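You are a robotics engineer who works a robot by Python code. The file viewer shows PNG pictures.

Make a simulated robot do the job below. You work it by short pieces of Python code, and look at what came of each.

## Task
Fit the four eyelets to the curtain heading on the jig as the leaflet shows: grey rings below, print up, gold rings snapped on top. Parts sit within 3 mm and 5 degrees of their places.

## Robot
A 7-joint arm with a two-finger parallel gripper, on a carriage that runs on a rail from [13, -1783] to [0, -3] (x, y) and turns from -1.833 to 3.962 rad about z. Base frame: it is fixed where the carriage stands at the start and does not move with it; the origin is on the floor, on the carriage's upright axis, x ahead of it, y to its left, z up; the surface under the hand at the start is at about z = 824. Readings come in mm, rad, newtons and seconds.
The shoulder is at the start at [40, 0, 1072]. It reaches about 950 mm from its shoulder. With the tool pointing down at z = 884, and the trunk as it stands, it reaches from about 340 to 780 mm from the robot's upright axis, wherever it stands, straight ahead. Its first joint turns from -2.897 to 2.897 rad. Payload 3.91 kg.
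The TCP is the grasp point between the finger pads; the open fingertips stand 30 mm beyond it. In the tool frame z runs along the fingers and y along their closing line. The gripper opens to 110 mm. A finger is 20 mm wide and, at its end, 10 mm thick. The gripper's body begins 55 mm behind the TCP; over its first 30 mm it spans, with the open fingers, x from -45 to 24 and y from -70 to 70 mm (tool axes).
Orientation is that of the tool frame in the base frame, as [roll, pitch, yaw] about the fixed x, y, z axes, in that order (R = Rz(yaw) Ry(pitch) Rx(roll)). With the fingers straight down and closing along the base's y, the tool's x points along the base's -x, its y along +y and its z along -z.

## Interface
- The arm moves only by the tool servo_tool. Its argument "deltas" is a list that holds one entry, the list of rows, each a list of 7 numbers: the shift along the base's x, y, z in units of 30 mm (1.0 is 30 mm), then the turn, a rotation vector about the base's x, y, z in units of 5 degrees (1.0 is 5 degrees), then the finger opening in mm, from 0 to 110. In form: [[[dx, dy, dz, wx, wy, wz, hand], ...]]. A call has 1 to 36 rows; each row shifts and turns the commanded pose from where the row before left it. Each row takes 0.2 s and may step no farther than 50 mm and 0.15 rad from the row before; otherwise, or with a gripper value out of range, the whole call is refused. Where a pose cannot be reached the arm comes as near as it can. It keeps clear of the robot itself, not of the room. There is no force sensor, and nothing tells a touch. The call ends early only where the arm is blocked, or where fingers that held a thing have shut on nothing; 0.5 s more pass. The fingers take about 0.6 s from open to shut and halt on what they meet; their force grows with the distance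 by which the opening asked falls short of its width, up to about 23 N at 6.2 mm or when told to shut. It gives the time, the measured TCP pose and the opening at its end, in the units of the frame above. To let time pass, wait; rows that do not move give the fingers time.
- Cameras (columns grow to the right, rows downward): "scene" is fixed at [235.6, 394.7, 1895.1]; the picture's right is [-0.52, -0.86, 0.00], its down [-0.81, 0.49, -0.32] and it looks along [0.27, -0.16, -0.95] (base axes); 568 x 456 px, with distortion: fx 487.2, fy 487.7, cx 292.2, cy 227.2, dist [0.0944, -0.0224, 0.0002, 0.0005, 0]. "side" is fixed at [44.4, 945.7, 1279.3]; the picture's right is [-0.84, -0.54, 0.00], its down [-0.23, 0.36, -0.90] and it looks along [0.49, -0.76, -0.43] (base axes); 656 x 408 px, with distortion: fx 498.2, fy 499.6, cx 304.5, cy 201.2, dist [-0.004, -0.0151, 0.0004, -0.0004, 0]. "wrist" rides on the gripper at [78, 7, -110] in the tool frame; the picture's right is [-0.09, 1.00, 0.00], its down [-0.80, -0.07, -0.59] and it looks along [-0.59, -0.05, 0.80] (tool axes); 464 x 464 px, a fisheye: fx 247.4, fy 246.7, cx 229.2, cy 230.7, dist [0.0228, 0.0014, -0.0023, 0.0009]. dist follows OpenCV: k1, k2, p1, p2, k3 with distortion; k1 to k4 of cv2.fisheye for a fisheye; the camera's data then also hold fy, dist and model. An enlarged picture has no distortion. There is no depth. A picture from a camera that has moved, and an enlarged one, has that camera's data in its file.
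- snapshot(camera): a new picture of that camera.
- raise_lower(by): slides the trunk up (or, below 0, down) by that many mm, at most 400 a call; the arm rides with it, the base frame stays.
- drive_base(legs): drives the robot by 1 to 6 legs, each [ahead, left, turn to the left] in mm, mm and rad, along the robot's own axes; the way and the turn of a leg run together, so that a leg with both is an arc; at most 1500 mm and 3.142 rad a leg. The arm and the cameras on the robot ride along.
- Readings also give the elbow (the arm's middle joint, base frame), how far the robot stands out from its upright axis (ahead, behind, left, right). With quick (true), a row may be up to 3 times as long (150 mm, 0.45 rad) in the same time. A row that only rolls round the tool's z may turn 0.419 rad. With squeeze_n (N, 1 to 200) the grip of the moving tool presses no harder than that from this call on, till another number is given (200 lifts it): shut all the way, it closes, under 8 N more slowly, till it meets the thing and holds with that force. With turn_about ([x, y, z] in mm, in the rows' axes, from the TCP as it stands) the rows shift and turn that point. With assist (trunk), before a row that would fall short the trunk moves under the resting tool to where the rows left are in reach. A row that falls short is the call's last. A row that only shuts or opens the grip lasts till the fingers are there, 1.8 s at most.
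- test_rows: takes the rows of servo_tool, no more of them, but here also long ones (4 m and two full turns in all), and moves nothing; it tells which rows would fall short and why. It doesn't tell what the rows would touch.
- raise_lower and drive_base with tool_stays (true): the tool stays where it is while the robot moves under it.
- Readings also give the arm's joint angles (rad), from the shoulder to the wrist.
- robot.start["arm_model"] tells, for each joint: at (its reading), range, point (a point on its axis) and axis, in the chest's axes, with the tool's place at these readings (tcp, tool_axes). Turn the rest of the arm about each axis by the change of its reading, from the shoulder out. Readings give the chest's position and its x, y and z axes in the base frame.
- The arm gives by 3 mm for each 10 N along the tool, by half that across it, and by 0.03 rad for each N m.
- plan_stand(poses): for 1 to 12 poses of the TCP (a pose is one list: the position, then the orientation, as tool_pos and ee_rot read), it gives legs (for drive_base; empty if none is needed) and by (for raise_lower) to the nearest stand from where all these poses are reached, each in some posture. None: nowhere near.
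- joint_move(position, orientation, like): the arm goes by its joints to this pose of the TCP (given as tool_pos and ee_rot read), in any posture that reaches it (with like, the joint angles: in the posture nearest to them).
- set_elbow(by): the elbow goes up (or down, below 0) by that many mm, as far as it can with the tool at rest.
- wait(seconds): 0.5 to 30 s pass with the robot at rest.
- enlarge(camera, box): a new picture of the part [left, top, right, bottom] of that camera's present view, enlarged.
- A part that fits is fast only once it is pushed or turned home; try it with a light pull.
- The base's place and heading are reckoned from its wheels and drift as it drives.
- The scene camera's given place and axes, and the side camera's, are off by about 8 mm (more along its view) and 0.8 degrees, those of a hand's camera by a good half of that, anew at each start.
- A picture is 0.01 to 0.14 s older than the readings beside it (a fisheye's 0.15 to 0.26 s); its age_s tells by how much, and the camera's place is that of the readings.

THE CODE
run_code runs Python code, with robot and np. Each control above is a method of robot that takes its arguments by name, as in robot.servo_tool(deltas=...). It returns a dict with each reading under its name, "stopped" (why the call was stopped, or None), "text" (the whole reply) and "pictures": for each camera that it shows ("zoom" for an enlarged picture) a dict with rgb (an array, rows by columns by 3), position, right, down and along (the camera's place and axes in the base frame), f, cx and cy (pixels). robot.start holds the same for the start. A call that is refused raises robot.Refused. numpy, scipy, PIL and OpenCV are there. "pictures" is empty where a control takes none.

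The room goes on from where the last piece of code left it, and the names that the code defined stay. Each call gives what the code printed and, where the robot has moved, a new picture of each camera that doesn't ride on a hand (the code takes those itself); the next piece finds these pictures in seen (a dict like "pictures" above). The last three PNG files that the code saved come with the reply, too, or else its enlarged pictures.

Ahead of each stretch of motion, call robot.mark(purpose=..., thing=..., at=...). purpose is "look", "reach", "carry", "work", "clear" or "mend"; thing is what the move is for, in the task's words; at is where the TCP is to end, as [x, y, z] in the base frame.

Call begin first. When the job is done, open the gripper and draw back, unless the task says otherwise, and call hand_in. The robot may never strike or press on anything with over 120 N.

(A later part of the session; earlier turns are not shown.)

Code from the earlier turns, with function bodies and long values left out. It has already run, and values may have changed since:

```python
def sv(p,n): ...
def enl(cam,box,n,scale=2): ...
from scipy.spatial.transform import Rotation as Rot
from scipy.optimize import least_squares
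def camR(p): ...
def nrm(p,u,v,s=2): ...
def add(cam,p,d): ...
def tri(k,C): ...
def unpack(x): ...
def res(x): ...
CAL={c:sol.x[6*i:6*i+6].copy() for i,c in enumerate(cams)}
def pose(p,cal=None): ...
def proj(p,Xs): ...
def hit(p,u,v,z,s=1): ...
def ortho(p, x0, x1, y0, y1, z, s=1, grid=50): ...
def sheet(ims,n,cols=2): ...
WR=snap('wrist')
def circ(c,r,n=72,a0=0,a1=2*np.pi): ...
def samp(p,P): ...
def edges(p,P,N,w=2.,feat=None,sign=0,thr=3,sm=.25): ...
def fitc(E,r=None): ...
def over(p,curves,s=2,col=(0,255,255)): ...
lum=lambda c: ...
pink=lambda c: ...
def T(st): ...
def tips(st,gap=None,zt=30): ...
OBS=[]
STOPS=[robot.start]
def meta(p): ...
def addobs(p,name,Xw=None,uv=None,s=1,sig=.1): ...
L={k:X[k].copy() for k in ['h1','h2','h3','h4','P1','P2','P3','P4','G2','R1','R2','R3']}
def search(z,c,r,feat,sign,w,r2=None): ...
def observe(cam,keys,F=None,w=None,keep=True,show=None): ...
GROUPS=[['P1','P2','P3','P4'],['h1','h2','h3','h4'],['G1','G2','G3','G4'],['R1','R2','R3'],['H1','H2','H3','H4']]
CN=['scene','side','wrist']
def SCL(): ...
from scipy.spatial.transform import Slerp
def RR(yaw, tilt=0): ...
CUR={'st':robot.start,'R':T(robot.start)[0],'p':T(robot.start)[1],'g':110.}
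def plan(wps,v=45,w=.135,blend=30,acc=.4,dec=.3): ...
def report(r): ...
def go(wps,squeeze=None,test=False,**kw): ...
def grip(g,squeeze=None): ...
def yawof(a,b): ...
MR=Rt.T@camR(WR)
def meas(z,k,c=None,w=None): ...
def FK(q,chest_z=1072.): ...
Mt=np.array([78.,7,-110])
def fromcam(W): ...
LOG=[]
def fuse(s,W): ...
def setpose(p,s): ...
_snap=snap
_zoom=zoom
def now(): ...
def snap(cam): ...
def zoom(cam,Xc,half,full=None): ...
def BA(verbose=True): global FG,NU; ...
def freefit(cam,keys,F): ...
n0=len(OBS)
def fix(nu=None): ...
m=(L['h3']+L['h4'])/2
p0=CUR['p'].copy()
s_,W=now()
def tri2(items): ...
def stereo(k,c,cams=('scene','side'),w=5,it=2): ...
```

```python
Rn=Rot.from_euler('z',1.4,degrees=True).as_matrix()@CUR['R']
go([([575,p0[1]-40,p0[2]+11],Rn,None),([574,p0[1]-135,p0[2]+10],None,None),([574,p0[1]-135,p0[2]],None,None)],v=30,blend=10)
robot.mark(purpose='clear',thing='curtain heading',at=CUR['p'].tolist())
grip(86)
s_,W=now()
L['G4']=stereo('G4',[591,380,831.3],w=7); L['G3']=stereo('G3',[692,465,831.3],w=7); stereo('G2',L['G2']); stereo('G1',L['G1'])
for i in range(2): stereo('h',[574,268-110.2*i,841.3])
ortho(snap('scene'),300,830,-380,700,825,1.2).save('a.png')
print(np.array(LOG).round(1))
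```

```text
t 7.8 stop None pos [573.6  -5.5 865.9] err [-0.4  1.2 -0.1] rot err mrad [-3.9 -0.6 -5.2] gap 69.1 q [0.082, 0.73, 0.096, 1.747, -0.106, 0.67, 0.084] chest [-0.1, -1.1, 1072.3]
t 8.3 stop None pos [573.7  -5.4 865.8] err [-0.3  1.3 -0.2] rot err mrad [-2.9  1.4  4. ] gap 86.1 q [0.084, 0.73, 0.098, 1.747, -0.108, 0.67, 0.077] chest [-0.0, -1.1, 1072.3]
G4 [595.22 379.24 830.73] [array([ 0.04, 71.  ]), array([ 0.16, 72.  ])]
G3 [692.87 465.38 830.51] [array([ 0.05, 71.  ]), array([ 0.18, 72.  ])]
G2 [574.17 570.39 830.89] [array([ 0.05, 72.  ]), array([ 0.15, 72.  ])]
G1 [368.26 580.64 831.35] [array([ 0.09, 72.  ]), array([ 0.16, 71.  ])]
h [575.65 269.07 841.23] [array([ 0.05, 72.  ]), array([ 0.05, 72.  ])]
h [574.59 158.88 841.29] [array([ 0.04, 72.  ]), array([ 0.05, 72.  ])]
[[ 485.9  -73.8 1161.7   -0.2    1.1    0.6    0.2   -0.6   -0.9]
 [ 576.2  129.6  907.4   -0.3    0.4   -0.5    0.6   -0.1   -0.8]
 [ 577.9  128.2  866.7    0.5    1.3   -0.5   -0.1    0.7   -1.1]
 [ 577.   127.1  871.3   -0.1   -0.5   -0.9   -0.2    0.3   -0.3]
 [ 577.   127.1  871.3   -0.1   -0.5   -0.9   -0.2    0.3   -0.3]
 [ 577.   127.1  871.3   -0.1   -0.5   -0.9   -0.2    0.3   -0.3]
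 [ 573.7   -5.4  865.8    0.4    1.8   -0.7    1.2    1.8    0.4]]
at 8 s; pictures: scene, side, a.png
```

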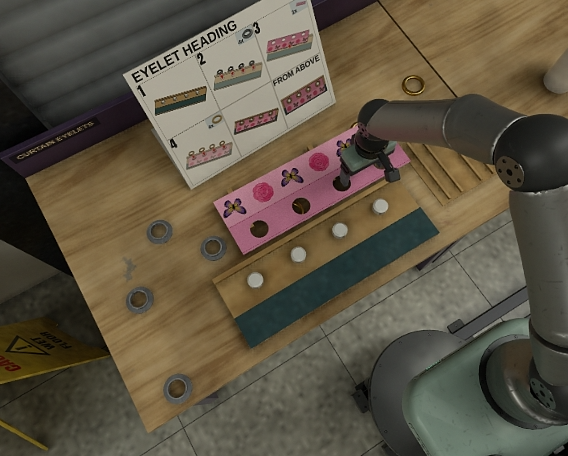

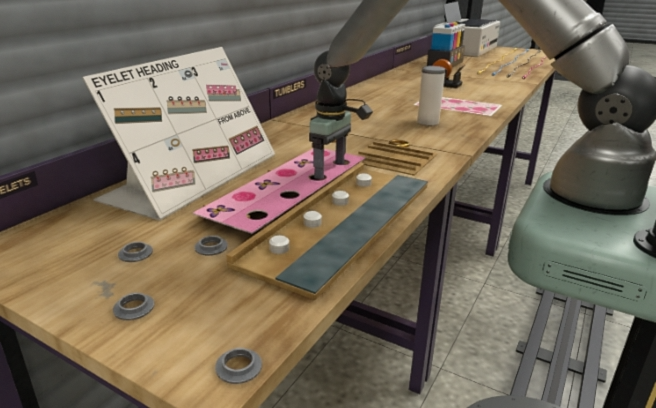

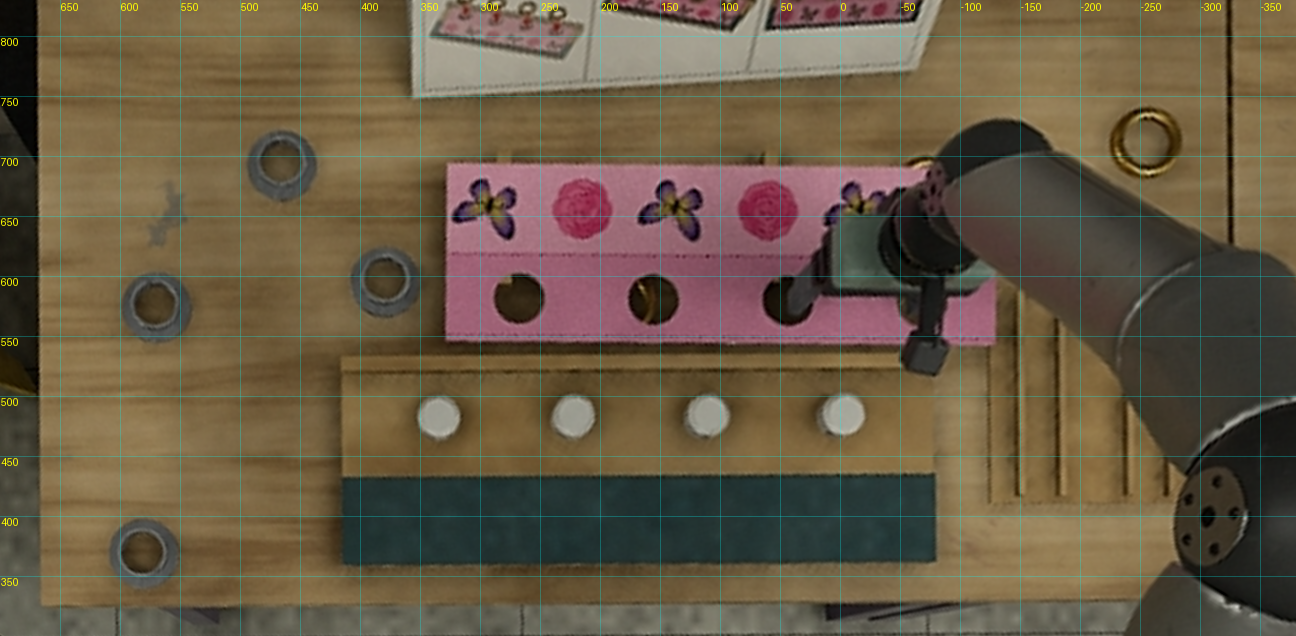

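```python
def fuse(s,W):
    Rf,tf=FK(s['joint angles'],0); tf=tf+np.array(s['chest position'])+[.1,.5,-.5]; Rr,tr=T(s); Rc,tc=T(fromcam(W))
    LOG.append(np.r_[tr,tr-tf,tc-tf])
    t=.16*tf+.42*tr+.42*tc if np.linalg.norm((tr+tc)/2-tf)<2.5 else (tr+tc)/2
    return dict(tool_pos=t,ee_rot=Rot.from_matrix([Rf,Rr,Rc]).mean([.2,.3,.5]).as_euler('xyz'),finger_gap=s['finger_gap'])
for i in range(4): L['H%d'%(i+1)]=np.array([575.65-1.06*i,269.07-110.19*i,841.3])
observe('scene',['H1','H2','G3','G4']); observe('side',['H1','H2'])
g=L['G4']; p=CUR['p']
robot.mark(purpose='reach',thing='grey ring',at=(g+[0,0,22.5]).tolist())
go([(p+[0,0,50],None,86),([g[0],g[1],p[2]+55],RR(0),56),(g+[0,0,44],None,None)],blend=25)
def look(keys,w=3,ba=True,show=None):
    s_,W=now(); STOPS.append(s_); print('est',s_['tool_pos'].round(2)); o=observe('wrist',keys,W,w=w,show=show)
    if ba: BA(keys)
    return W
W=look(['G4','P1','H1','G3'],show='b.png'); over(W,[]).save('a.png')
```

```text
scene H1 [575.55 269.02 841.3 ] [-0.1  -0.05] [ 0.05 72.  ] True
scene H2 [574.6  158.94 841.3 ] [0.01 0.06] [ 0.05 72.  ] True
scene G3 [692.91 465.36 830.51] [ 0.04 -0.01] [ 0.08 72.  ] True
scene G4 [595.15 379.17 830.73] [-0.07 -0.07] [ 0.05 72.  ] True
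side H1 [575.56 269.13 841.3 ] [-0.09  0.06] [ 0.05 72.  ] True
side H2 [574.63 158.89 841.3 ] [0.04 0.01] [ 0.06 72.  ] True
t 11.5 stop None pos [596.7 379.3 875.3] err [1.5 0.1 0.6] rot err mrad [0.6 3.  1.6] gap 55.9 q [-0.548, 1.037, 0.099, 1.077, -0.099, 1.033, 0.649] chest [-0.0, -1.1, 1072.3]
est [597.16 378.9  874.97]
wrist G4 [596.06 379.15 830.73] [ 0.84 -0.08] [ 0.06 71.  ] True
wrist P1 [478.48 335.21 850.02] [ 0.7  -0.12] [ 0.05 59.  ] True
wrist H1 [576.46 268.93 841.3 ] [ 0.81 -0.14] [ 0.05 72.  ] True
wrist G3 [694.04 465.12 830.51] [ 1.17 -0.26] [ 0.14 14.  ] False
G3 [693.26 465.25 831.32] [0.66 0.53 0.66]
G4 [595.52 379.19 831.32] [0.54 0.4  0.66]
H1 [576.03 269.05 841.3 ] [0.42 0.33 0.5 ]
P1 [478.25 335.44 850.04] [0.43 0.38 0.49]
cost 11.3 n 57 finger [-0.311  0.89 ] pitch 110.21539679717178
[[ 4.753 -3.223 10.05   3.502  1.01  -1.019]
 [ 4.118  0.92   8.334 -2.986  2.417  3.186]
 [ 2.357 -2.264 -2.637 -1.401  3.195 -0.088]]
[[-0.05 -0.02  0.02  0.16  0.04  0.29]
 [ 0.28  0.1   0.1   0.11 -0.15 -0.43]
 [-0.21 -0.02 -0.09  0.05 -0.02 -0.31]]
[]
at 12 s; pictures: scene, side, b.png, a.png
```

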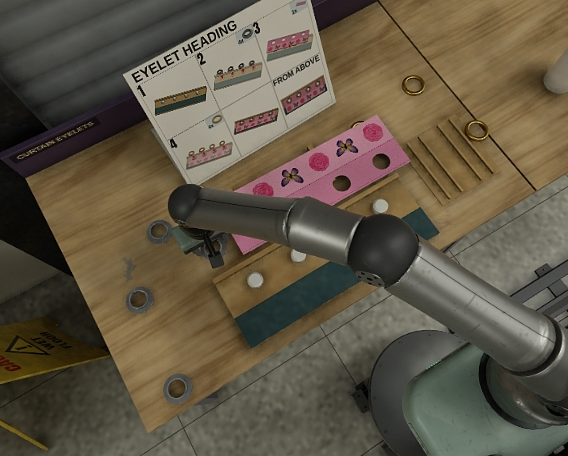

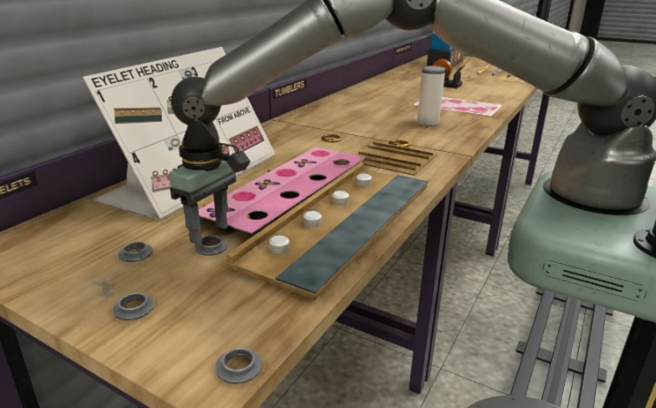

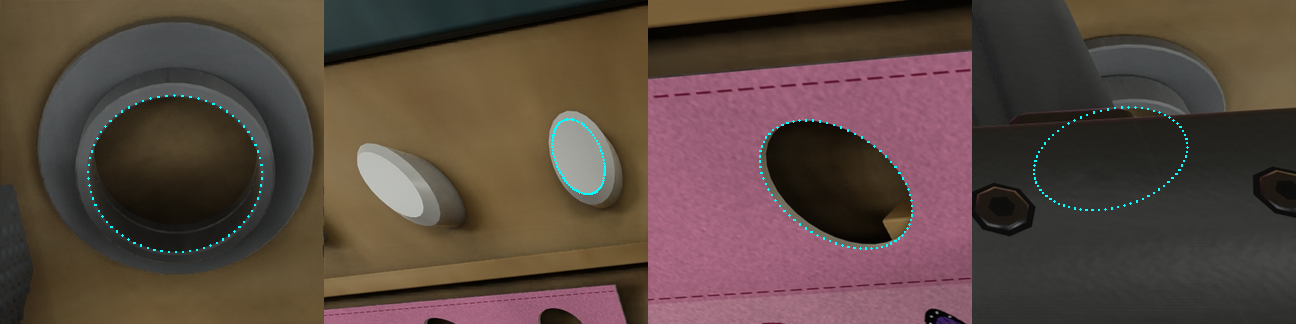

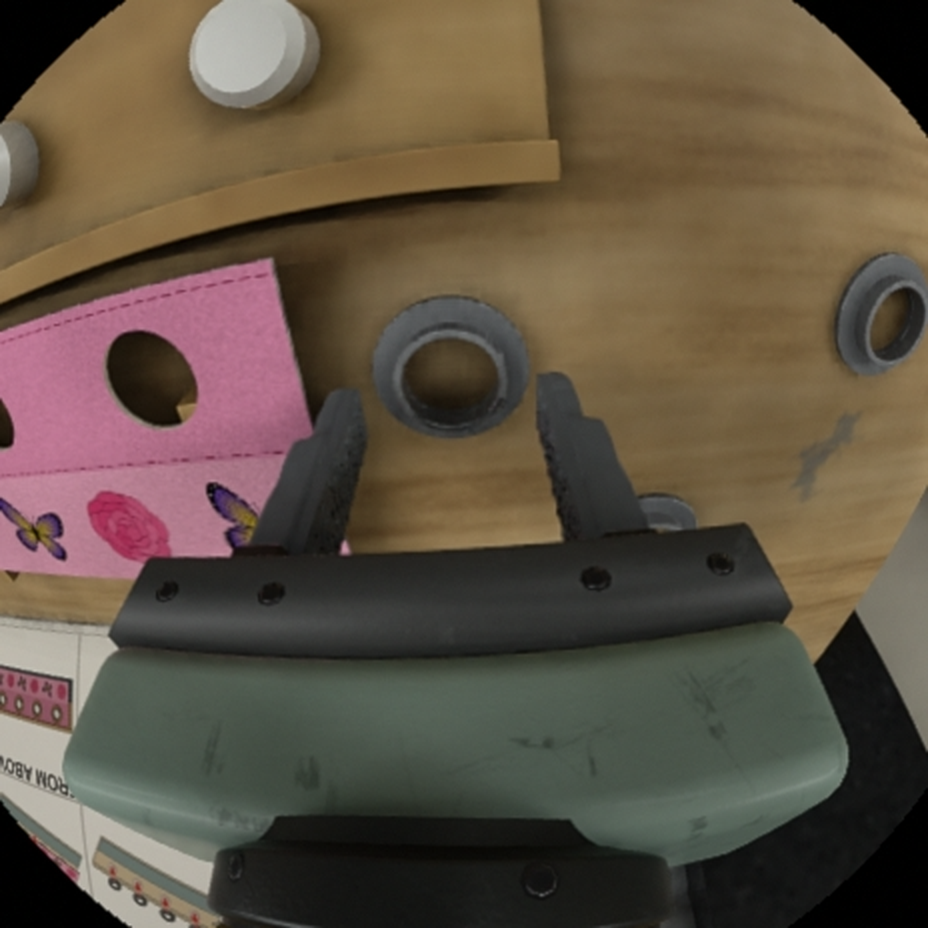

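```python
g=L['G4']
go([(g+[-.8,0,22],None,50)],v=20)
grip(0,12)
def inhand(c,k='g',w=3):
    s_,W=now(); z=zoom('wrist',c,32,W); c,f=meas(z,k,c,w); R,t=T(s_); h=R.T@(c-t); print('ring',c.round(2),f[3:],'in hand',h.round(2)); return h,z,c
HG,z,c=inhand(g)
assert 35<CUR['st']['finger_gap']<42
def over_peg(k,R,HG,dz): return L[k]+[0,0,dz]-R@HG   # dz: ring top above peg top
pk=over_peg('P1',CUR['R'],HG,12+6)
robot.mark(purpose='carry',thing='grey ring',at=(pk-[0,0,25]).tolist())
p=CUR['p']
go([([p[0],p[1],pk[2]+15],None,None),(pk+[0,0,15],None,None),(pk,None,None)],blend=15,v=35)
def check_over(k,HG,kind='g'):
    s_,W=now(); R,t=T(s_); h,z,c=inhand(t+R@HG,kind)
    zp=zoom('wrist',L[k],32,W); pc,f=meas(zp,k,w=3); print('peg seen',pc.round(2),f[3:],'peg-ring',(pc-c).round(2),'map-ring',(L[k]-c).round(2))
    sheet([over(z,[circ(c,17.6)[0],circ(pc,13)[0]],1),zoom('side',c-[0,0,10],[35,35,20])],'a.png'); return c,pc
c,pc=check_over('P1',HG); observe('wrist',['P2','H1'],keep=False)
```

```text
t 12.7 stop None pos [595.2 378.9 854.5] err [ 0.5 -0.3  1.2] rot err mrad [ 0.6  3.  -0.6] gap 50.1 q [-0.55, 1.066, 0.098, 1.084, -0.099, 0.997, 0.653] chest [-0.1, -1.1, 1072.3]
t 13.8 stop None pos [594.8 379.1 854.7] err [ 0.1 -0.1  1.4] rot err mrad [ 0.6  3.  -0.6] gap 39.8 q [-0.552, 1.065, 0.096, 1.087, -0.099, 0.997, 0.653] chest [-0.0, -1.1, 1072.3]
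ring [594.82 378.72 831.32] [ 0.047 72.   ] in hand [ 0.23 -0.08 22.63]
t 15.9 stop None pos [479.3 335.9 890.2] err [ 0.8  0.4 -0.5] rot err mrad [ 0.6  3.  -0.6] gap 39.8 q [-0.564, 0.724, 0.122, 1.67, -0.117, 0.756, 0.742] chest [-0.1, -1.1, 1072.4]
ring [478.37 334.83 867.56] [ 0.056 63.   ] in hand [ 0.3  -0.13 22.63]
peg seen [479.11 335.14 850.04] [ 0.216 47.   ] peg-ring [  0.74   0.31 -17.52] map-ring [ -0.11   0.61 -17.52]
wrist P2 [478.25 224.6  850.01] [-0.45 -0.55] [ 0.05 59.  ] True
wrist H1 [580.79 305.68 841.3 ] [ 4.76 36.64] [0. 1.] False
at 16 s; pictures: scene, side, a.png
```

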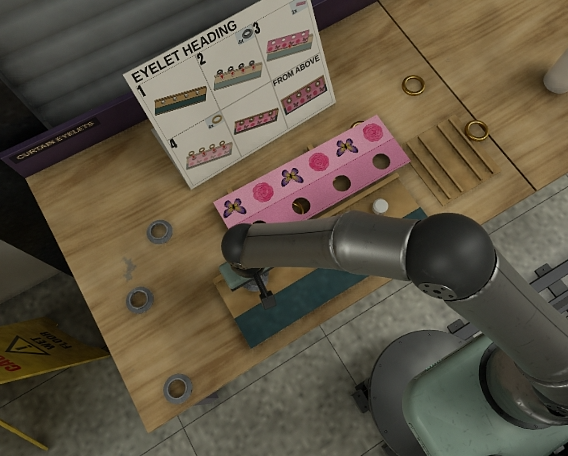

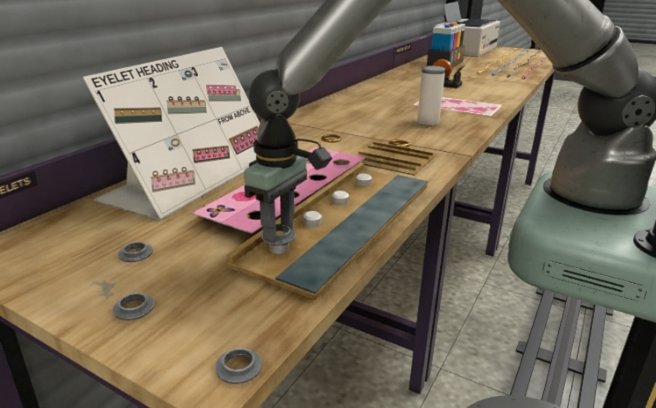

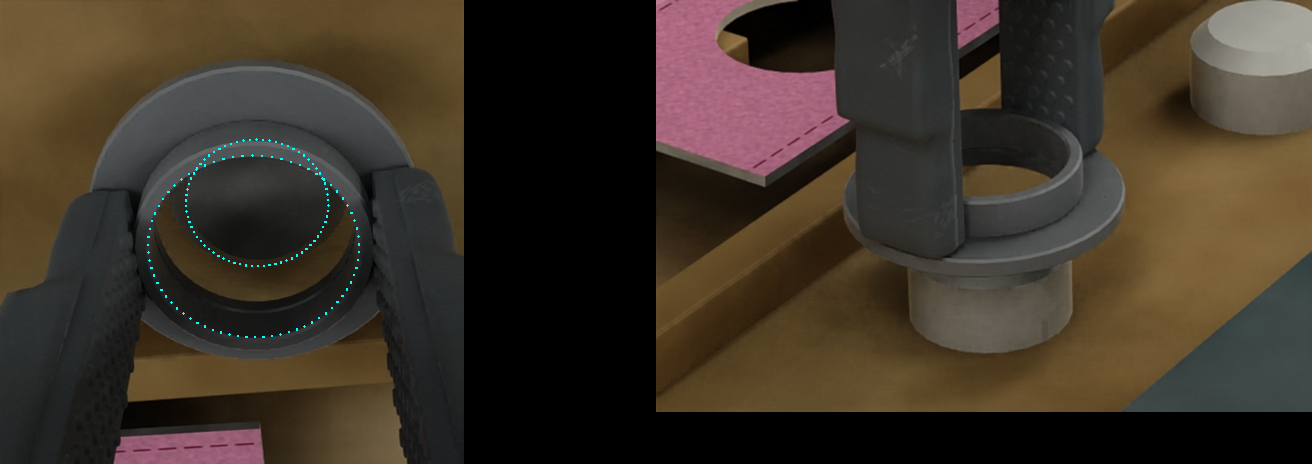

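```python
go([(CUR['p']+[-.4,0,-25.3],None,None)],v=12)
robot.mark(purpose='clear',thing='grey ring',at=(CUR['p']+[0,0,40]).tolist())
grip(54)
s_,W=now(); c=stereo('g',L['P1']-[0,0,7],('wrist','side'),w=2)
observe('wrist',['P1'],W,keep=False)
sheet([zoom('wrist',c,35),zoom('side',c,[35,35,15])],'a.png')
def gpose(k,tilt,up=0):
    g=L[k]; yaw=np.degrees(np.arctan2(g[1]+1,g[0]-40)); R=RR(yaw,tilt); u=np.array([np.cos(np.radians(yaw)),np.sin(np.radians(yaw)),0])
    tip=g+u*(2.5 if tilt else 0)+[0,0,-9+10*np.sin(np.radians(tilt))+.6+up]
    return tip-R[:,2]*30,R
p3,R3=gpose('G3',18,20); p=CUR['p']
wps=[(p+[0,0,40],None,54),([p3[0],p3[1],p[2]+40],R3,56),(p3,None,None)]
go(wps+[(p3-[0,0,20],None,None)],test=True);
```

```text
t 17.2 stop None pos [479.2 334.5 866.8] err [ 1.1 -1.   1.4] rot err mrad [0.6 3.  1.6] gap 39.8 q [-0.567, 0.766, 0.117, 1.672, -0.122, 0.712, 0.745] chest [-0.3, -1.1, 1072.5]
t 17.8 stop None pos [479.4 334.7 866.5] err [ 1.3 -0.8  1.1] rot err mrad [0.6 3.  1.6] gap 54.4 q [-0.569, 0.768, 0.117, 1.672, -0.122, 0.71, 0.745] chest [-0.1, -1.1, 1072.4]
g [477.43 335.02 843.  ] [array([ 0.18, 30.  ]), array([ 0.14, 28.  ])]
wrist P1 [478.23 334.8  850.04] [-0.02 -0.64] [ 0.05 56.  ] True
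10 every row is in reach
at 18 s; pictures: scene, side, a.png
```

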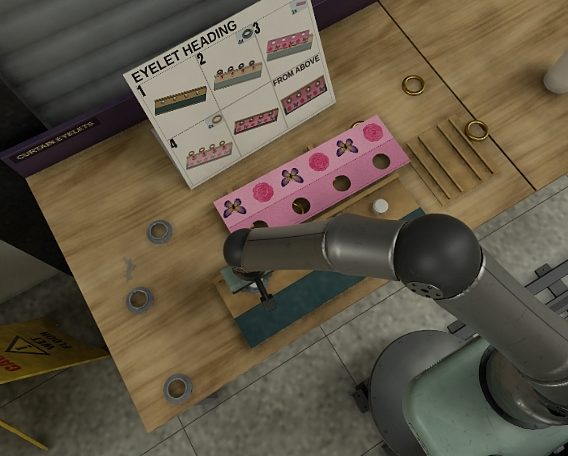

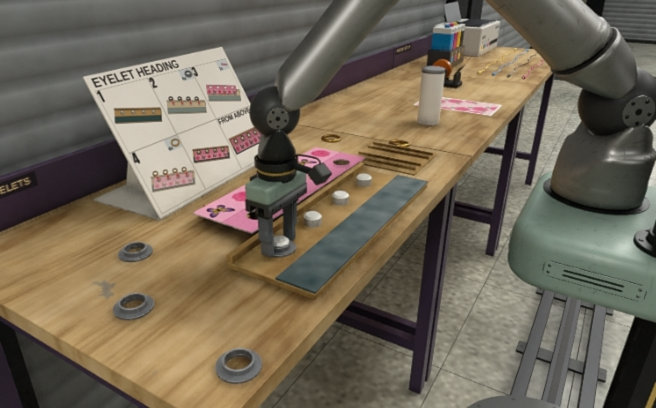

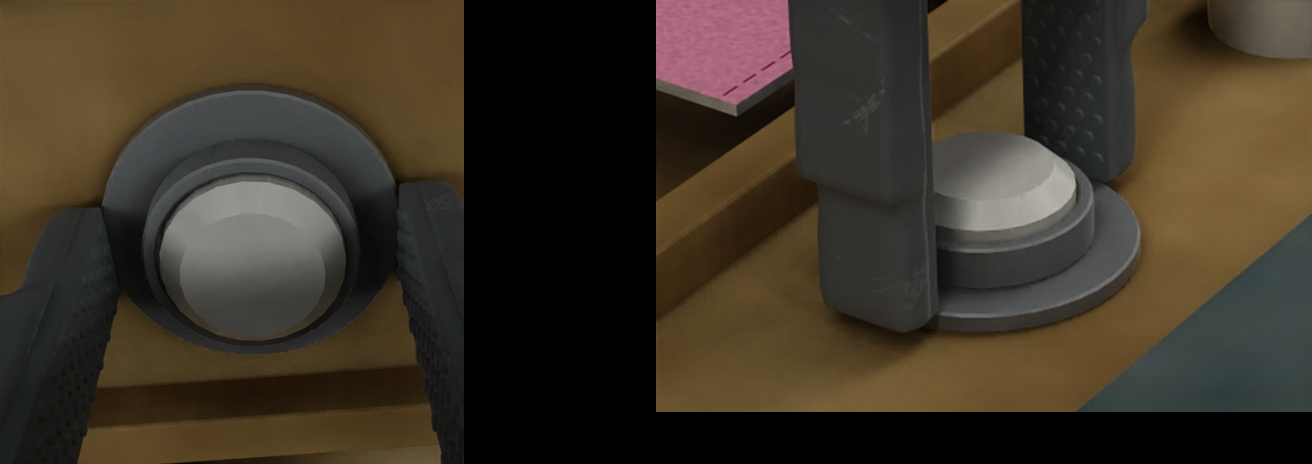

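```python
robot.mark(purpose='reach',thing='grey ring',at=gpose('G3',18)[0].tolist())
go(wps,blend=25,v=40)
W=look(['G3','G2'],show='b.png'); print(NU[-1]); print('target',p3)
z=zoom('side',L['G3']+[0,0,10],[40,40,25]); over(z,tips(CUR['est']),1.5).save('a.png')
```

```text
t 20.6 stop None pos [688.2 464.3 873.6] err [ 0.4  3.  -0.9] rot err mrad [-6.4 -1.9 -4.3] gap 54.7 q [-0.562, 1.323, 0.239, 0.532, -0.272, 0.99, 0.084] chest [-0.1, -1.1, 1072.4]
est [687.77 463.84 873.85]
wrist G3 [692.14 465.88 831.32] [-1.12  0.64] [ 0.04 72.  ] True
wrist G2 [572.77 571.56 831.32] [-1.93  1.23] [ 0.09 59.  ] True
G2 [573.46 570.18 831.81] [0.55 0.48 0.55]
G3 [692.14 465.36 831.79] [0.56 0.39 0.55]
cost 14.6 n 59 finger [-0.3    0.872] pitch 110.17374372750565
[[ 5.295 -4.061 10.141  2.464  0.765 -2.671]
 [ 5.572  0.387  8.53  -3.473  1.325  1.937]
 [ 2.201 -2.215 -2.603 -0.825  3.92  -1.169]]
[[ 0.12  0.    0.05  0.21 -0.09  0.53]
 [ 0.01  0.19  0.17  0.15 -0.02 -0.18]
 [-0.86 -0.01 -0.01  0.11  0.15 -0.33]
 [ 0.56 -0.11 -0.18 -0.11 -0.2  -0.31]]
[]
[ 0.557 -0.108 -0.183 -0.    -0.    -0.   ]
target [687.751 461.313 874.54 ]
at 21 s; pictures: scene, side, b.png, a.png
```

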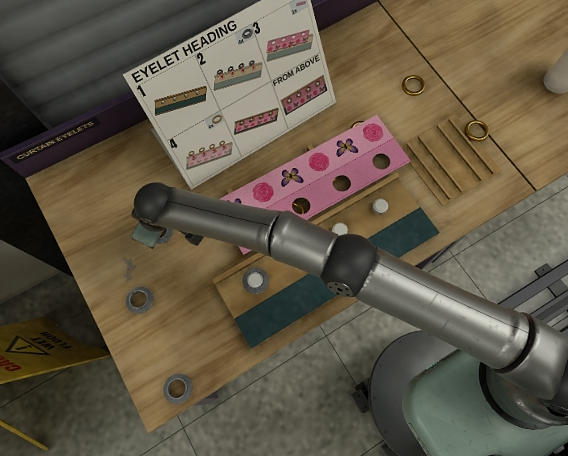

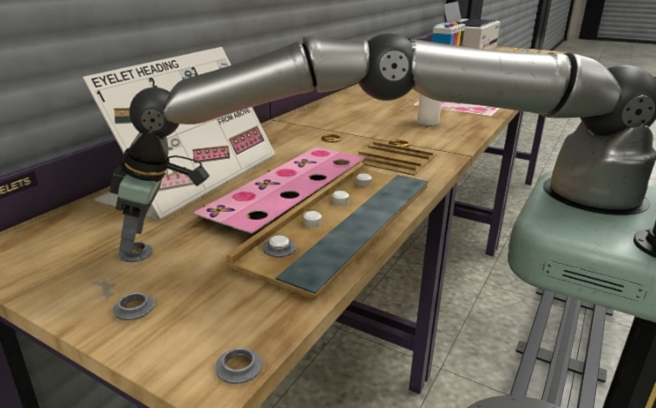

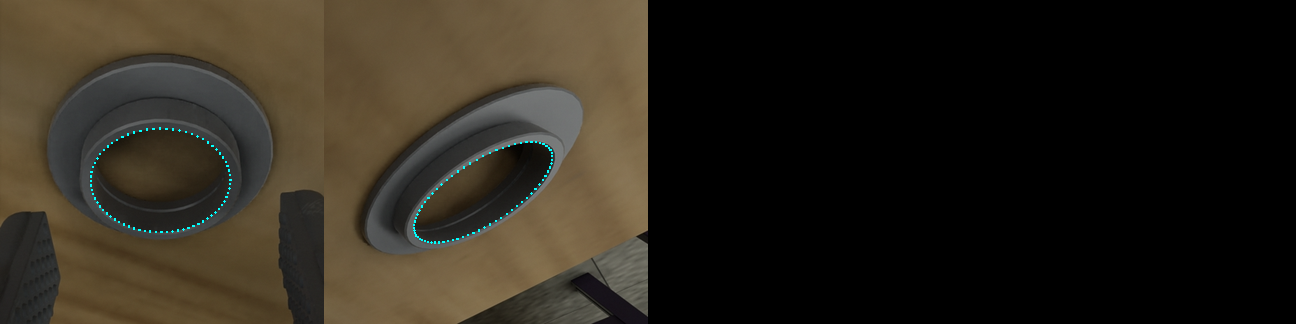

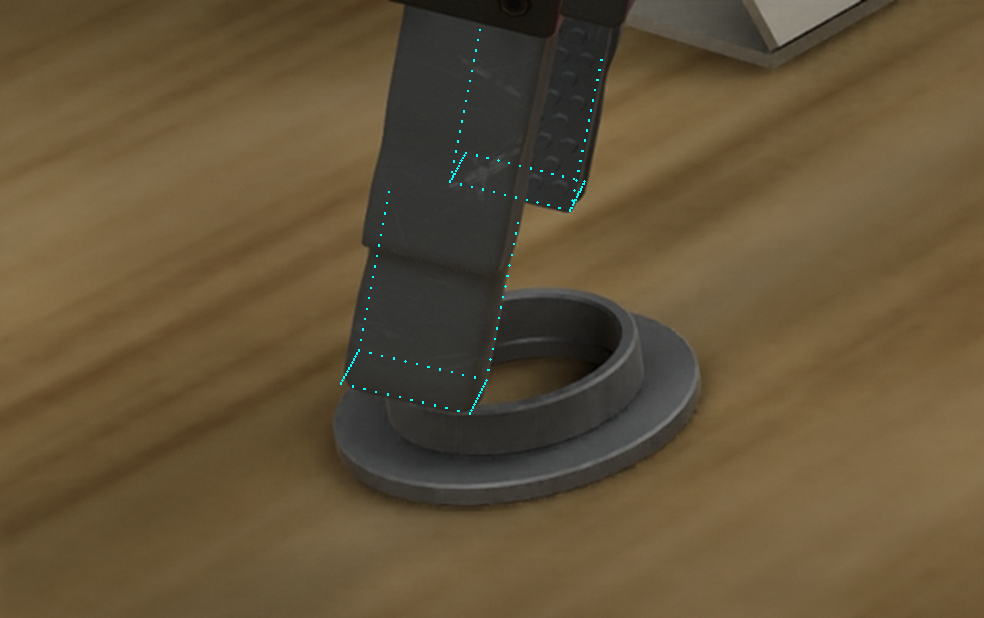

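```python
pg,R3=gpose('G3',18)
go([(pg+[0,-1.2,-.7],R3,50)],v=15)
grip(0,12)
HG,z,c=inhand(L['G3']); print(CUR['est']['tool_pos'])
z2=zoom('side',L['G3'],[35,35,15]); sheet([z,over(z2,tips(CUR['est']),1)],'a.png')
```

```text
t 21.7 stop None pos [686.5 461.5 855.7] err [-0.1  1.3  1.4] rot err mrad [-4.8 -0.8 -4.6] gap 50.5 q [-0.559, 1.337, 0.237, 0.557, -0.272, 0.951, 0.086] chest [-0.2, -1.2, 1072.5]
t 22.9 stop None pos [686.4 461.4 855.7] err [-0.2  1.2  1.4] rot err mrad [ 1.2 -2.6 -6.4] gap 39.7 q [-0.555, 1.332, 0.239, 0.567, -0.272, 0.944, 0.086] chest [-0.2, -1.2, 1072.4]
ring [691.27 464.33 831.79] [ 0.226 71.   ] in hand [ 1.65 -0.17 24.15]
[686.321 461.033 855.26 ]
at 23 s; pictures: scene, side, a.png
```

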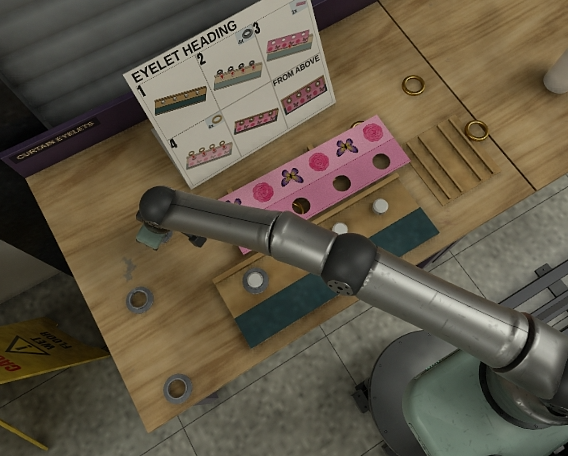

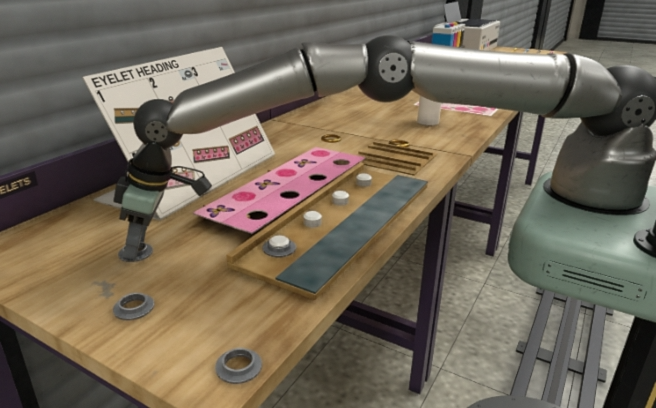

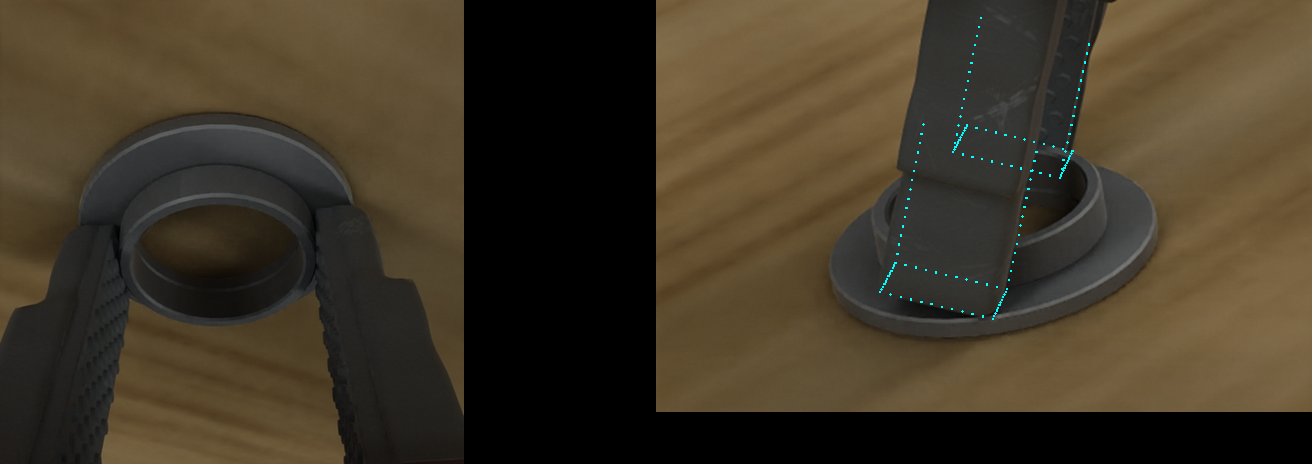

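```python
def ringpose(Z,c,circles,n0=(0,0),w0=1.5):
    # circles: (radius, dz, feat, sign); returns centre and tilt rotvec(x,y)
    x=np.r_[c,n0].astype(float)
    for w in (w0,.8,.5):
        Rr=Rot.from_rotvec([x[3],x[4],0]).as_matrix(); D=[]
        for z in Z:
            t=pose(z)[1]
            for r,dz,feat,sg in circles:
                P,N=circ([0,0,dz],r,96); E=edges(z,P@Rr.T+x[:3],N@Rr.T,w,feat,sg,thr=6,sm=.2); D.append((t,E-t,r,dz))
        def f(x):
            Rr=Rot.from_rotvec([x[3],x[4],0]).as_matrix(); o=[]
            for t,d,r,dz in D:
                tl=(t-x[:3])@Rr; dl=d@Rr; q=tl+dl*((dz-tl[2])/dl[:,2])[:,None]; o.append(np.hypot(q[:,0],q[:,1])-r)
            return np.concatenate(o)
        s=least_squares(f,x,loss='cauchy',f_scale=.12,x_scale=[1,1,1,.05,.05]); x=s.x
    print('ring pose',x[:3].round(2),'tilt deg',np.degrees(x[3:]).round(2),'res',np.median(abs(s.fun)).round(3),len(s.fun)); return x
def ringcurves(x,cs):
    Rr=Rot.from_rotvec([x[3],x[4],0]).as_matrix(); return [circ([0,0,dz],r)[0]@Rr.T+x[:3] for r,dz in cs]
GC=[(17.6,0,lum,1),(20.15,0,lum,-1)]
pk=over_peg('P2',CUR['R'],HG,12+7)
robot.mark(purpose='carry',thing='grey ring',at=(pk-[0,0,26]).tolist())
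p=CUR['p']
go([([p[0]-3,p[1]-2,pk[2]+15],None,None),(pk+[0,0,15],None,None),(pk,None,None)],blend=15,v=38)
def check_grey(k,others):
    s_,W=now(); R,t=T(s_); c=t+R@HG; print('expected',c.round(2))
    o=observe('wrist',others,W,keep=False)
    Z=[zoom('wrist',c,32,W),zoom('side',c-[0,0,10],[35,35,20])]
    ringpose(Z[:1],c,GC); x=ringpose(Z,c,GC); print('peg - ring',(L[k]-x[:3]).round(2))
    sheet([over(z,ringcurves(x,[(17.6,0),(28.9,-9)])+[circ(L[k],13)[0]],1) for z in Z],'a.png'); return x
x=check_grey('P2',['P1','P3'])
```

```text
t 25.8 stop None pos [473.3 222.4 892. ] err [-0.1  0.7 -0.7] rot err mrad [-1.1  0.6 -3.4] gap 39.7 q [-0.267, 0.52, 0.218, 2.129, -0.278, 0.199, 0.087] chest [0.1, -0.9, 1072.4]
expected [478.44 225.94 868.56]
wrist P1 [480.07 333.18 850.21] [ 2.44 -2.07] [ 0.22 17.  ] False
wrist P3 [475.82 116.39 850.2 ] [-3.09  1.48] [ 0.2 50. ] False
ring pose [480.93 227.42 866.  ] tilt deg [ 1.06 -1.04] res 0.147 149
ring pose [479.13 225.92 868.21] tilt deg [-0.58  0.27] res 0.145 204
peg - ring [ -0.88  -0.92 -18.03]
at 26 s; pictures: scene, side, a.png
```

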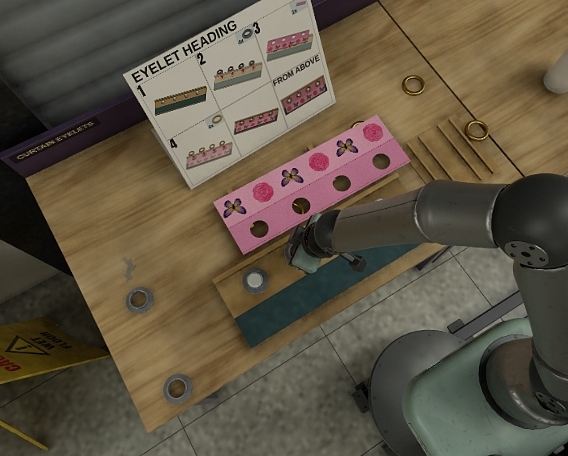

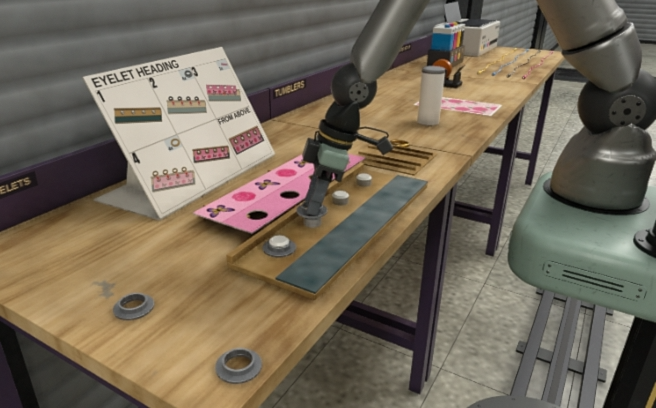

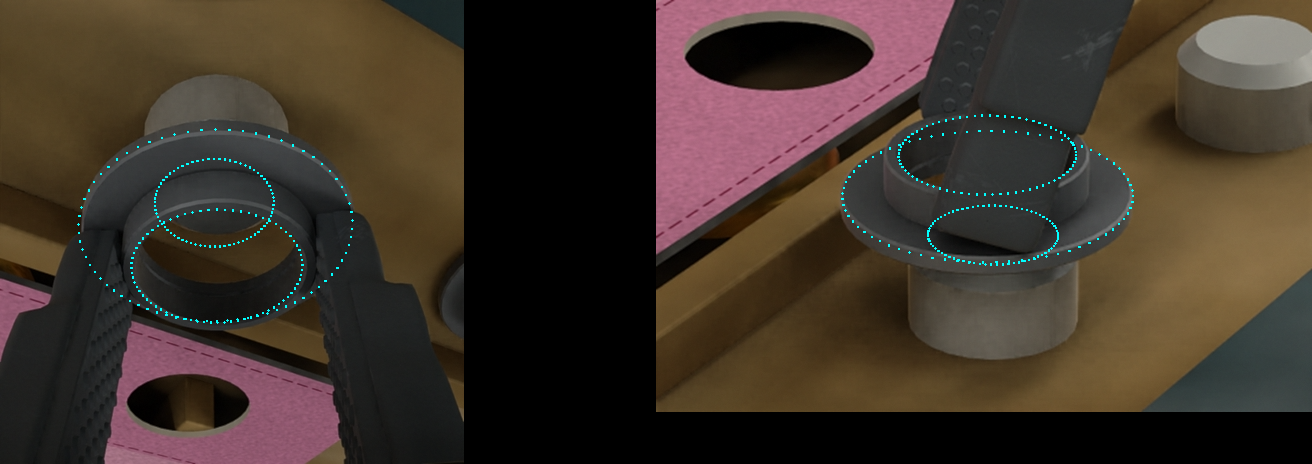

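```python
go([(CUR['p']+[-.5,-.7,-6],None,None),(CUR['p']+[-.5,-.7,-26.5],None,None)],v=12,blend=3)
assert CUR['st']['tool_pos'][2]-CUR['p'][2]<2.8
robot.mark(purpose='clear',thing='grey ring',at=(CUR['p']+[0,0,40]).tolist())
grip(52)
c=L['P2']-[0,0,7]
sheet([over(z,ringcurves(np.r_[c,0,0],[(20.15,0),(28.9,-9)]),1) for z in (zoom('wrist',c,35),zoom('side',c,[35,35,15]))],'a.png')
p2,R2=gpose('G2',12,20); p=CUR['p']
wps=[(p+[0,0,40],None,52),([p2[0],p2[1],p[2]+40],R2,56),(p2,None,None)]
go(wps+[(p2-[0,0,20],None,None)],test=True);
```

```text
t 27.1 stop None pos [474.4 220.8 867.1] err [ 1.5 -0.2  0.9] rot err mrad [ 1.2 -2.6 -4.4] gap 39.7 q [-0.3, 0.578, 0.176, 2.131, -0.29, 0.136, 0.098] chest [-0.4, -1.2, 1072.6]
t 27.7 stop None pos [474.  220.3 867.6] err [ 1.1 -0.7  1.4] rot err mrad [ 4.  -3.1 -3.7] gap 52.6 q [-0.297, 0.578, 0.178, 2.131, -0.291, 0.134, 0.096] chest [-0.3, -1.2, 1072.4]
13 every row is in reach
at 28 s; pictures: scene, side, a.png
```

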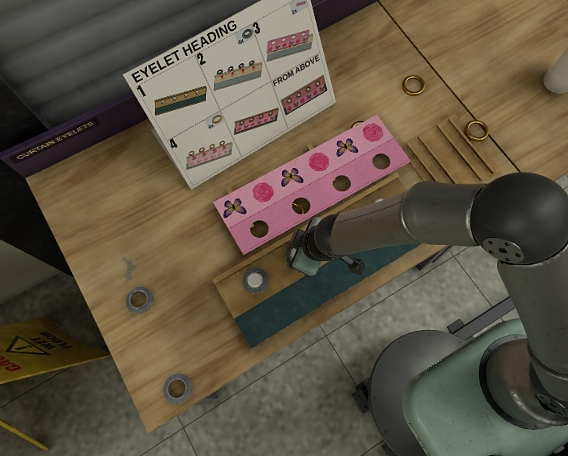

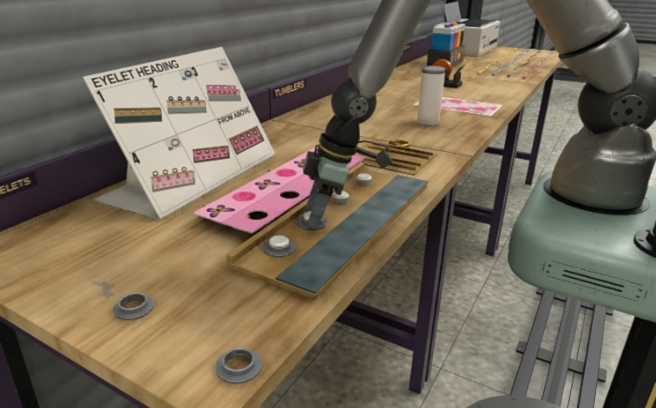

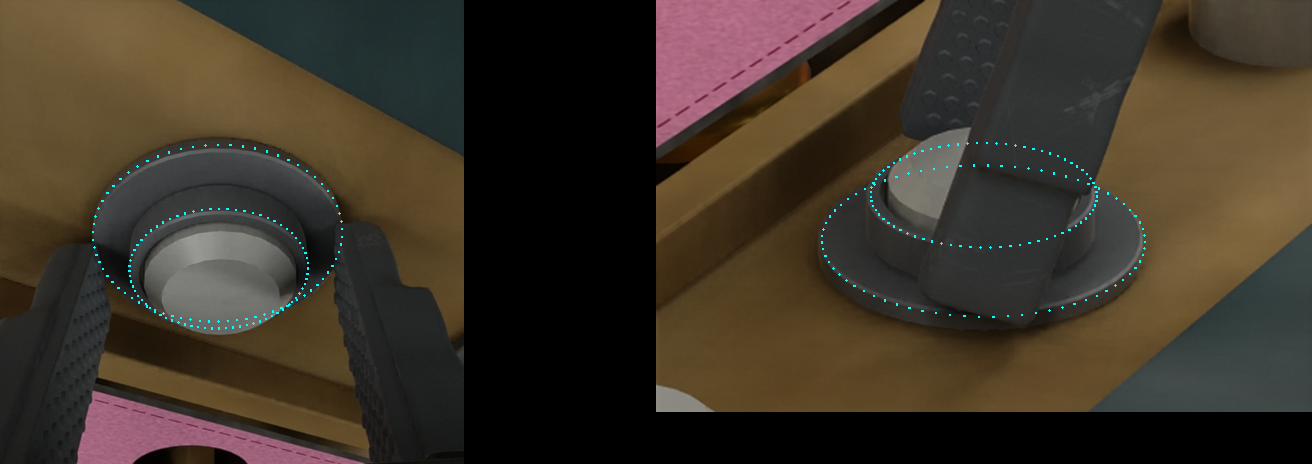

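```python
def plan(wps,v=45,w=.135,blend=30,acc=.4,dec=.3,soft=None):
    P=[CUR['p']];Rs=[CUR['R']];G=[CUR['g']]
    for p,R,g in wps:
        P.append(np.array(p,float) if p is not None else P[-1]);Rs.append(R if R is not None else Rs[-1]);G.append(g if g is not None else G[-1])
    P=np.array(P);n=len(P)-1; ln=np.maximum(np.linalg.norm(np.diff(P,axis=0),axis=1),1e-6)
    u=np.linspace(0,n,400*n+1); lin=lambda u:np.stack([np.interp(u,range(n+1),P[:,k]) for k in range(3)],-1); Q=lin(u)
    for i in range(1,n):
        a=min(.5,blend/ln[i-1]);b=min(.5,blend/ln[i]); m=(u>i-a)&(u<i+b); s=np.interp(u[m],[i-a,i,i+b],[0,.5,1])[:,None]
        Q[m]=(1-s)**2*lin(i-a)+2*s*(1-s)*P[i]+s*s*lin(i+b)
    sl=Slerp(range(n+1),Rot.from_matrix(Rs)); RQ=sl(u); ds=np.linalg.norm(np.diff(Q,axis=0),axis=1)
    vv=v if soft is None else np.minimum(v,soft+.45*(ds.sum()-np.cumsum(ds)))
    c=np.r_[0,np.cumsum(np.maximum(ds/vv,(RQ[1:]*RQ[:-1].inv()).magnitude()/w)+1e-9)]
    N=1; dec=dec if soft is None else 1.
    while True:
        k=np.arange(N); sp=np.minimum(1,np.minimum((k+.7)*acc,(N-k-.5)*dec))
        if sp.sum()>=c[-1]: break
        N+=1
    uu=np.interp(np.r_[0,np.cumsum(sp)]/sp.sum()*c[-1],c,u); uu[-1]=n
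    PP=np.stack([np.interp(uu,u,Q[:,k]) for k in range(3)],-1); R_=sl(uu)
    gg=[G[min(n,int(np.ceil(x-1e-9)))] for x in uu[1:]]
    return np.c_[np.diff(PP,axis=0)/30,(R_[1:]*R_[:-1].inv()).as_rotvec()/np.radians(5),gg],P[-1],Rs[-1],G[-1]
pg,R2=gpose('G2',12); p=CUR['p']
robot.mark(purpose='reach',thing='grey ring',at=pg.tolist())
go([(p+[0,0,40],None,52),([pg[0],pg[1],p[2]+40],R2,56),(pg+[0,-.5,-.7],None,None)],blend=25,soft=6)
assert np.linalg.norm(CUR['st']['tool_pos']-pg)<3.5
grip(0,12)
HG,z,c=inhand(L['G2']); print(CUR['est']['tool_pos'])
z2=zoom('side',L['G2'],[35,35,15]); sheet([z,over(z2,tips(CUR['est']),1)],'a.png')
```

```text
t 30.9 stop None pos [572.8 569.2 855.9] err [1.9 2.2 1.8] rot err mrad [-2.8  3.5 -3.8] gap 55.6 q [-0.756, 1.37, 0.279, 0.478, -0.3, 1.107, 0.079] chest [-0.1, -1.2, 1072.6]
t 32.1 stop None pos [572.5 569.  856.1] err [1.6 2.  2. ] rot err mrad [-1.4  2.1 -3.8] gap 40.1 q [-0.754, 1.365, 0.279, 0.489, -0.3, 1.1, 0.079] chest [-0.1, -1.2, 1072.6]
ring [573.73 570.48 831.81] [ 0.163 72.   ] in hand [ 2.73 -0.12 23.4 ]
[572.162 568.968 855.268]
at 32 s; pictures: scene, side, a.png
```

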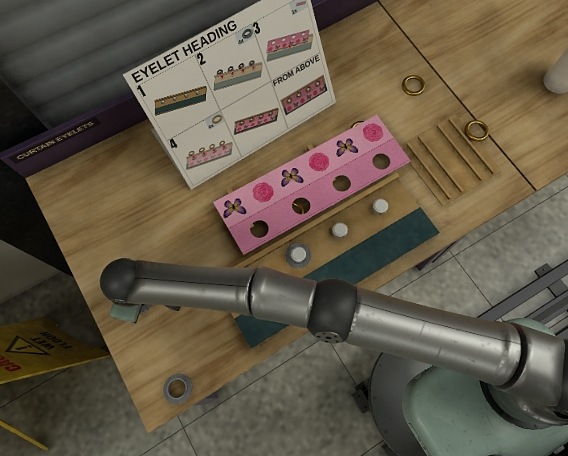

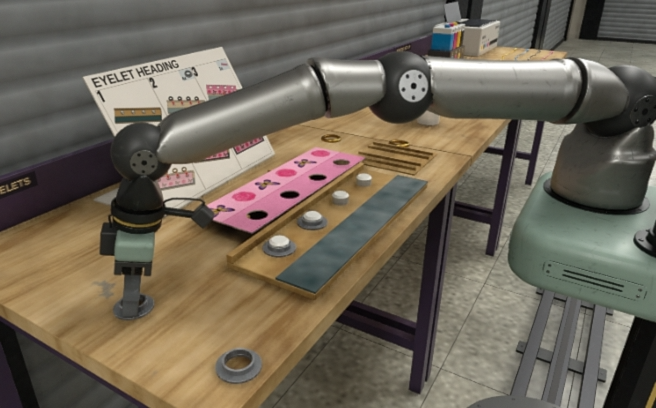

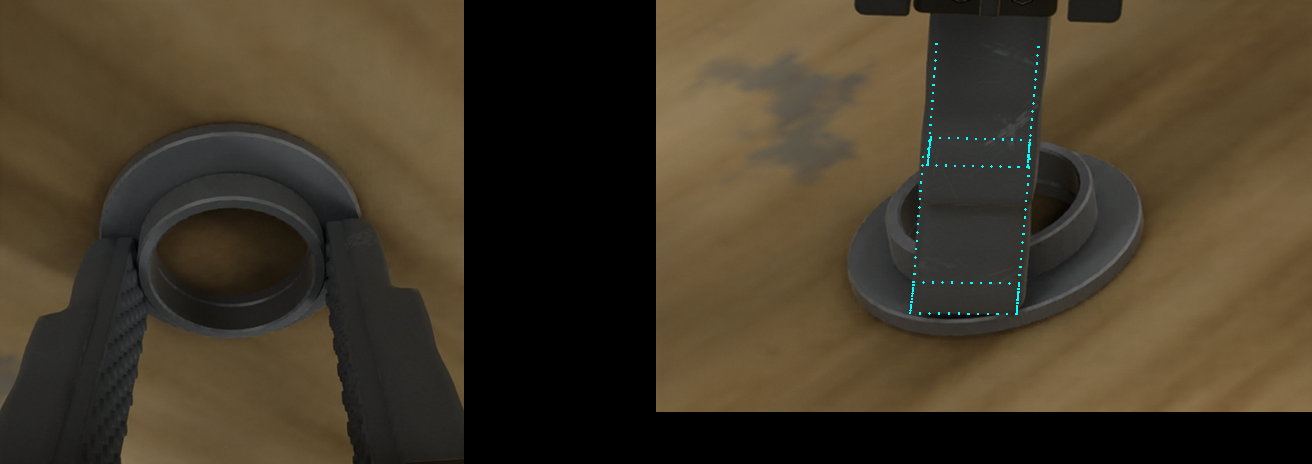

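```python
Rn=RR(15,12); pk=over_peg('P3',Rn,HG,12+6)+[-.7,0,0]
robot.mark(purpose='carry',thing='grey ring',at=(pk-[0,0,26]).tolist())
p=CUR['p']; wps=[([p[0]-3,p[1]-3,pk[2]+17],None,None),(pk+[0,0,17],Rn,None),(pk,None,None)]
go(wps+[(pk-[0,0,27],None,None)],test=True)
go(wps,blend=15,soft=6)
x=check_grey('P3',['P4'])
```

```text
15 every row is in reach
t 35.8 stop None pos [476.4 114.4 893.1] err [ 0.3 -0.   1.4] rot err mrad [-4.3  2.4 -3.9] gap 39.6 q [-0.138, 0.478, 0.138, 2.178, -0.225, 0.29, 0.206] chest [-0.1, -1.1, 1072.7]
expected [478.32 115.05 868.91]
wrist P4 [480.21   4.54 850.21] [ 0.63 -0.19] [ 0.04 68.  ] True
ring pose [479.57 115.19 867.46] tilt deg [ 0.38 -0.39] res 0.065 143
ring pose [478.59 115.1  868.53] tilt deg [-0.25  0.12] res 0.133 195
peg - ring [  0.33  -0.2  -18.33]
at 36 s; pictures: scene, side, a.png
```

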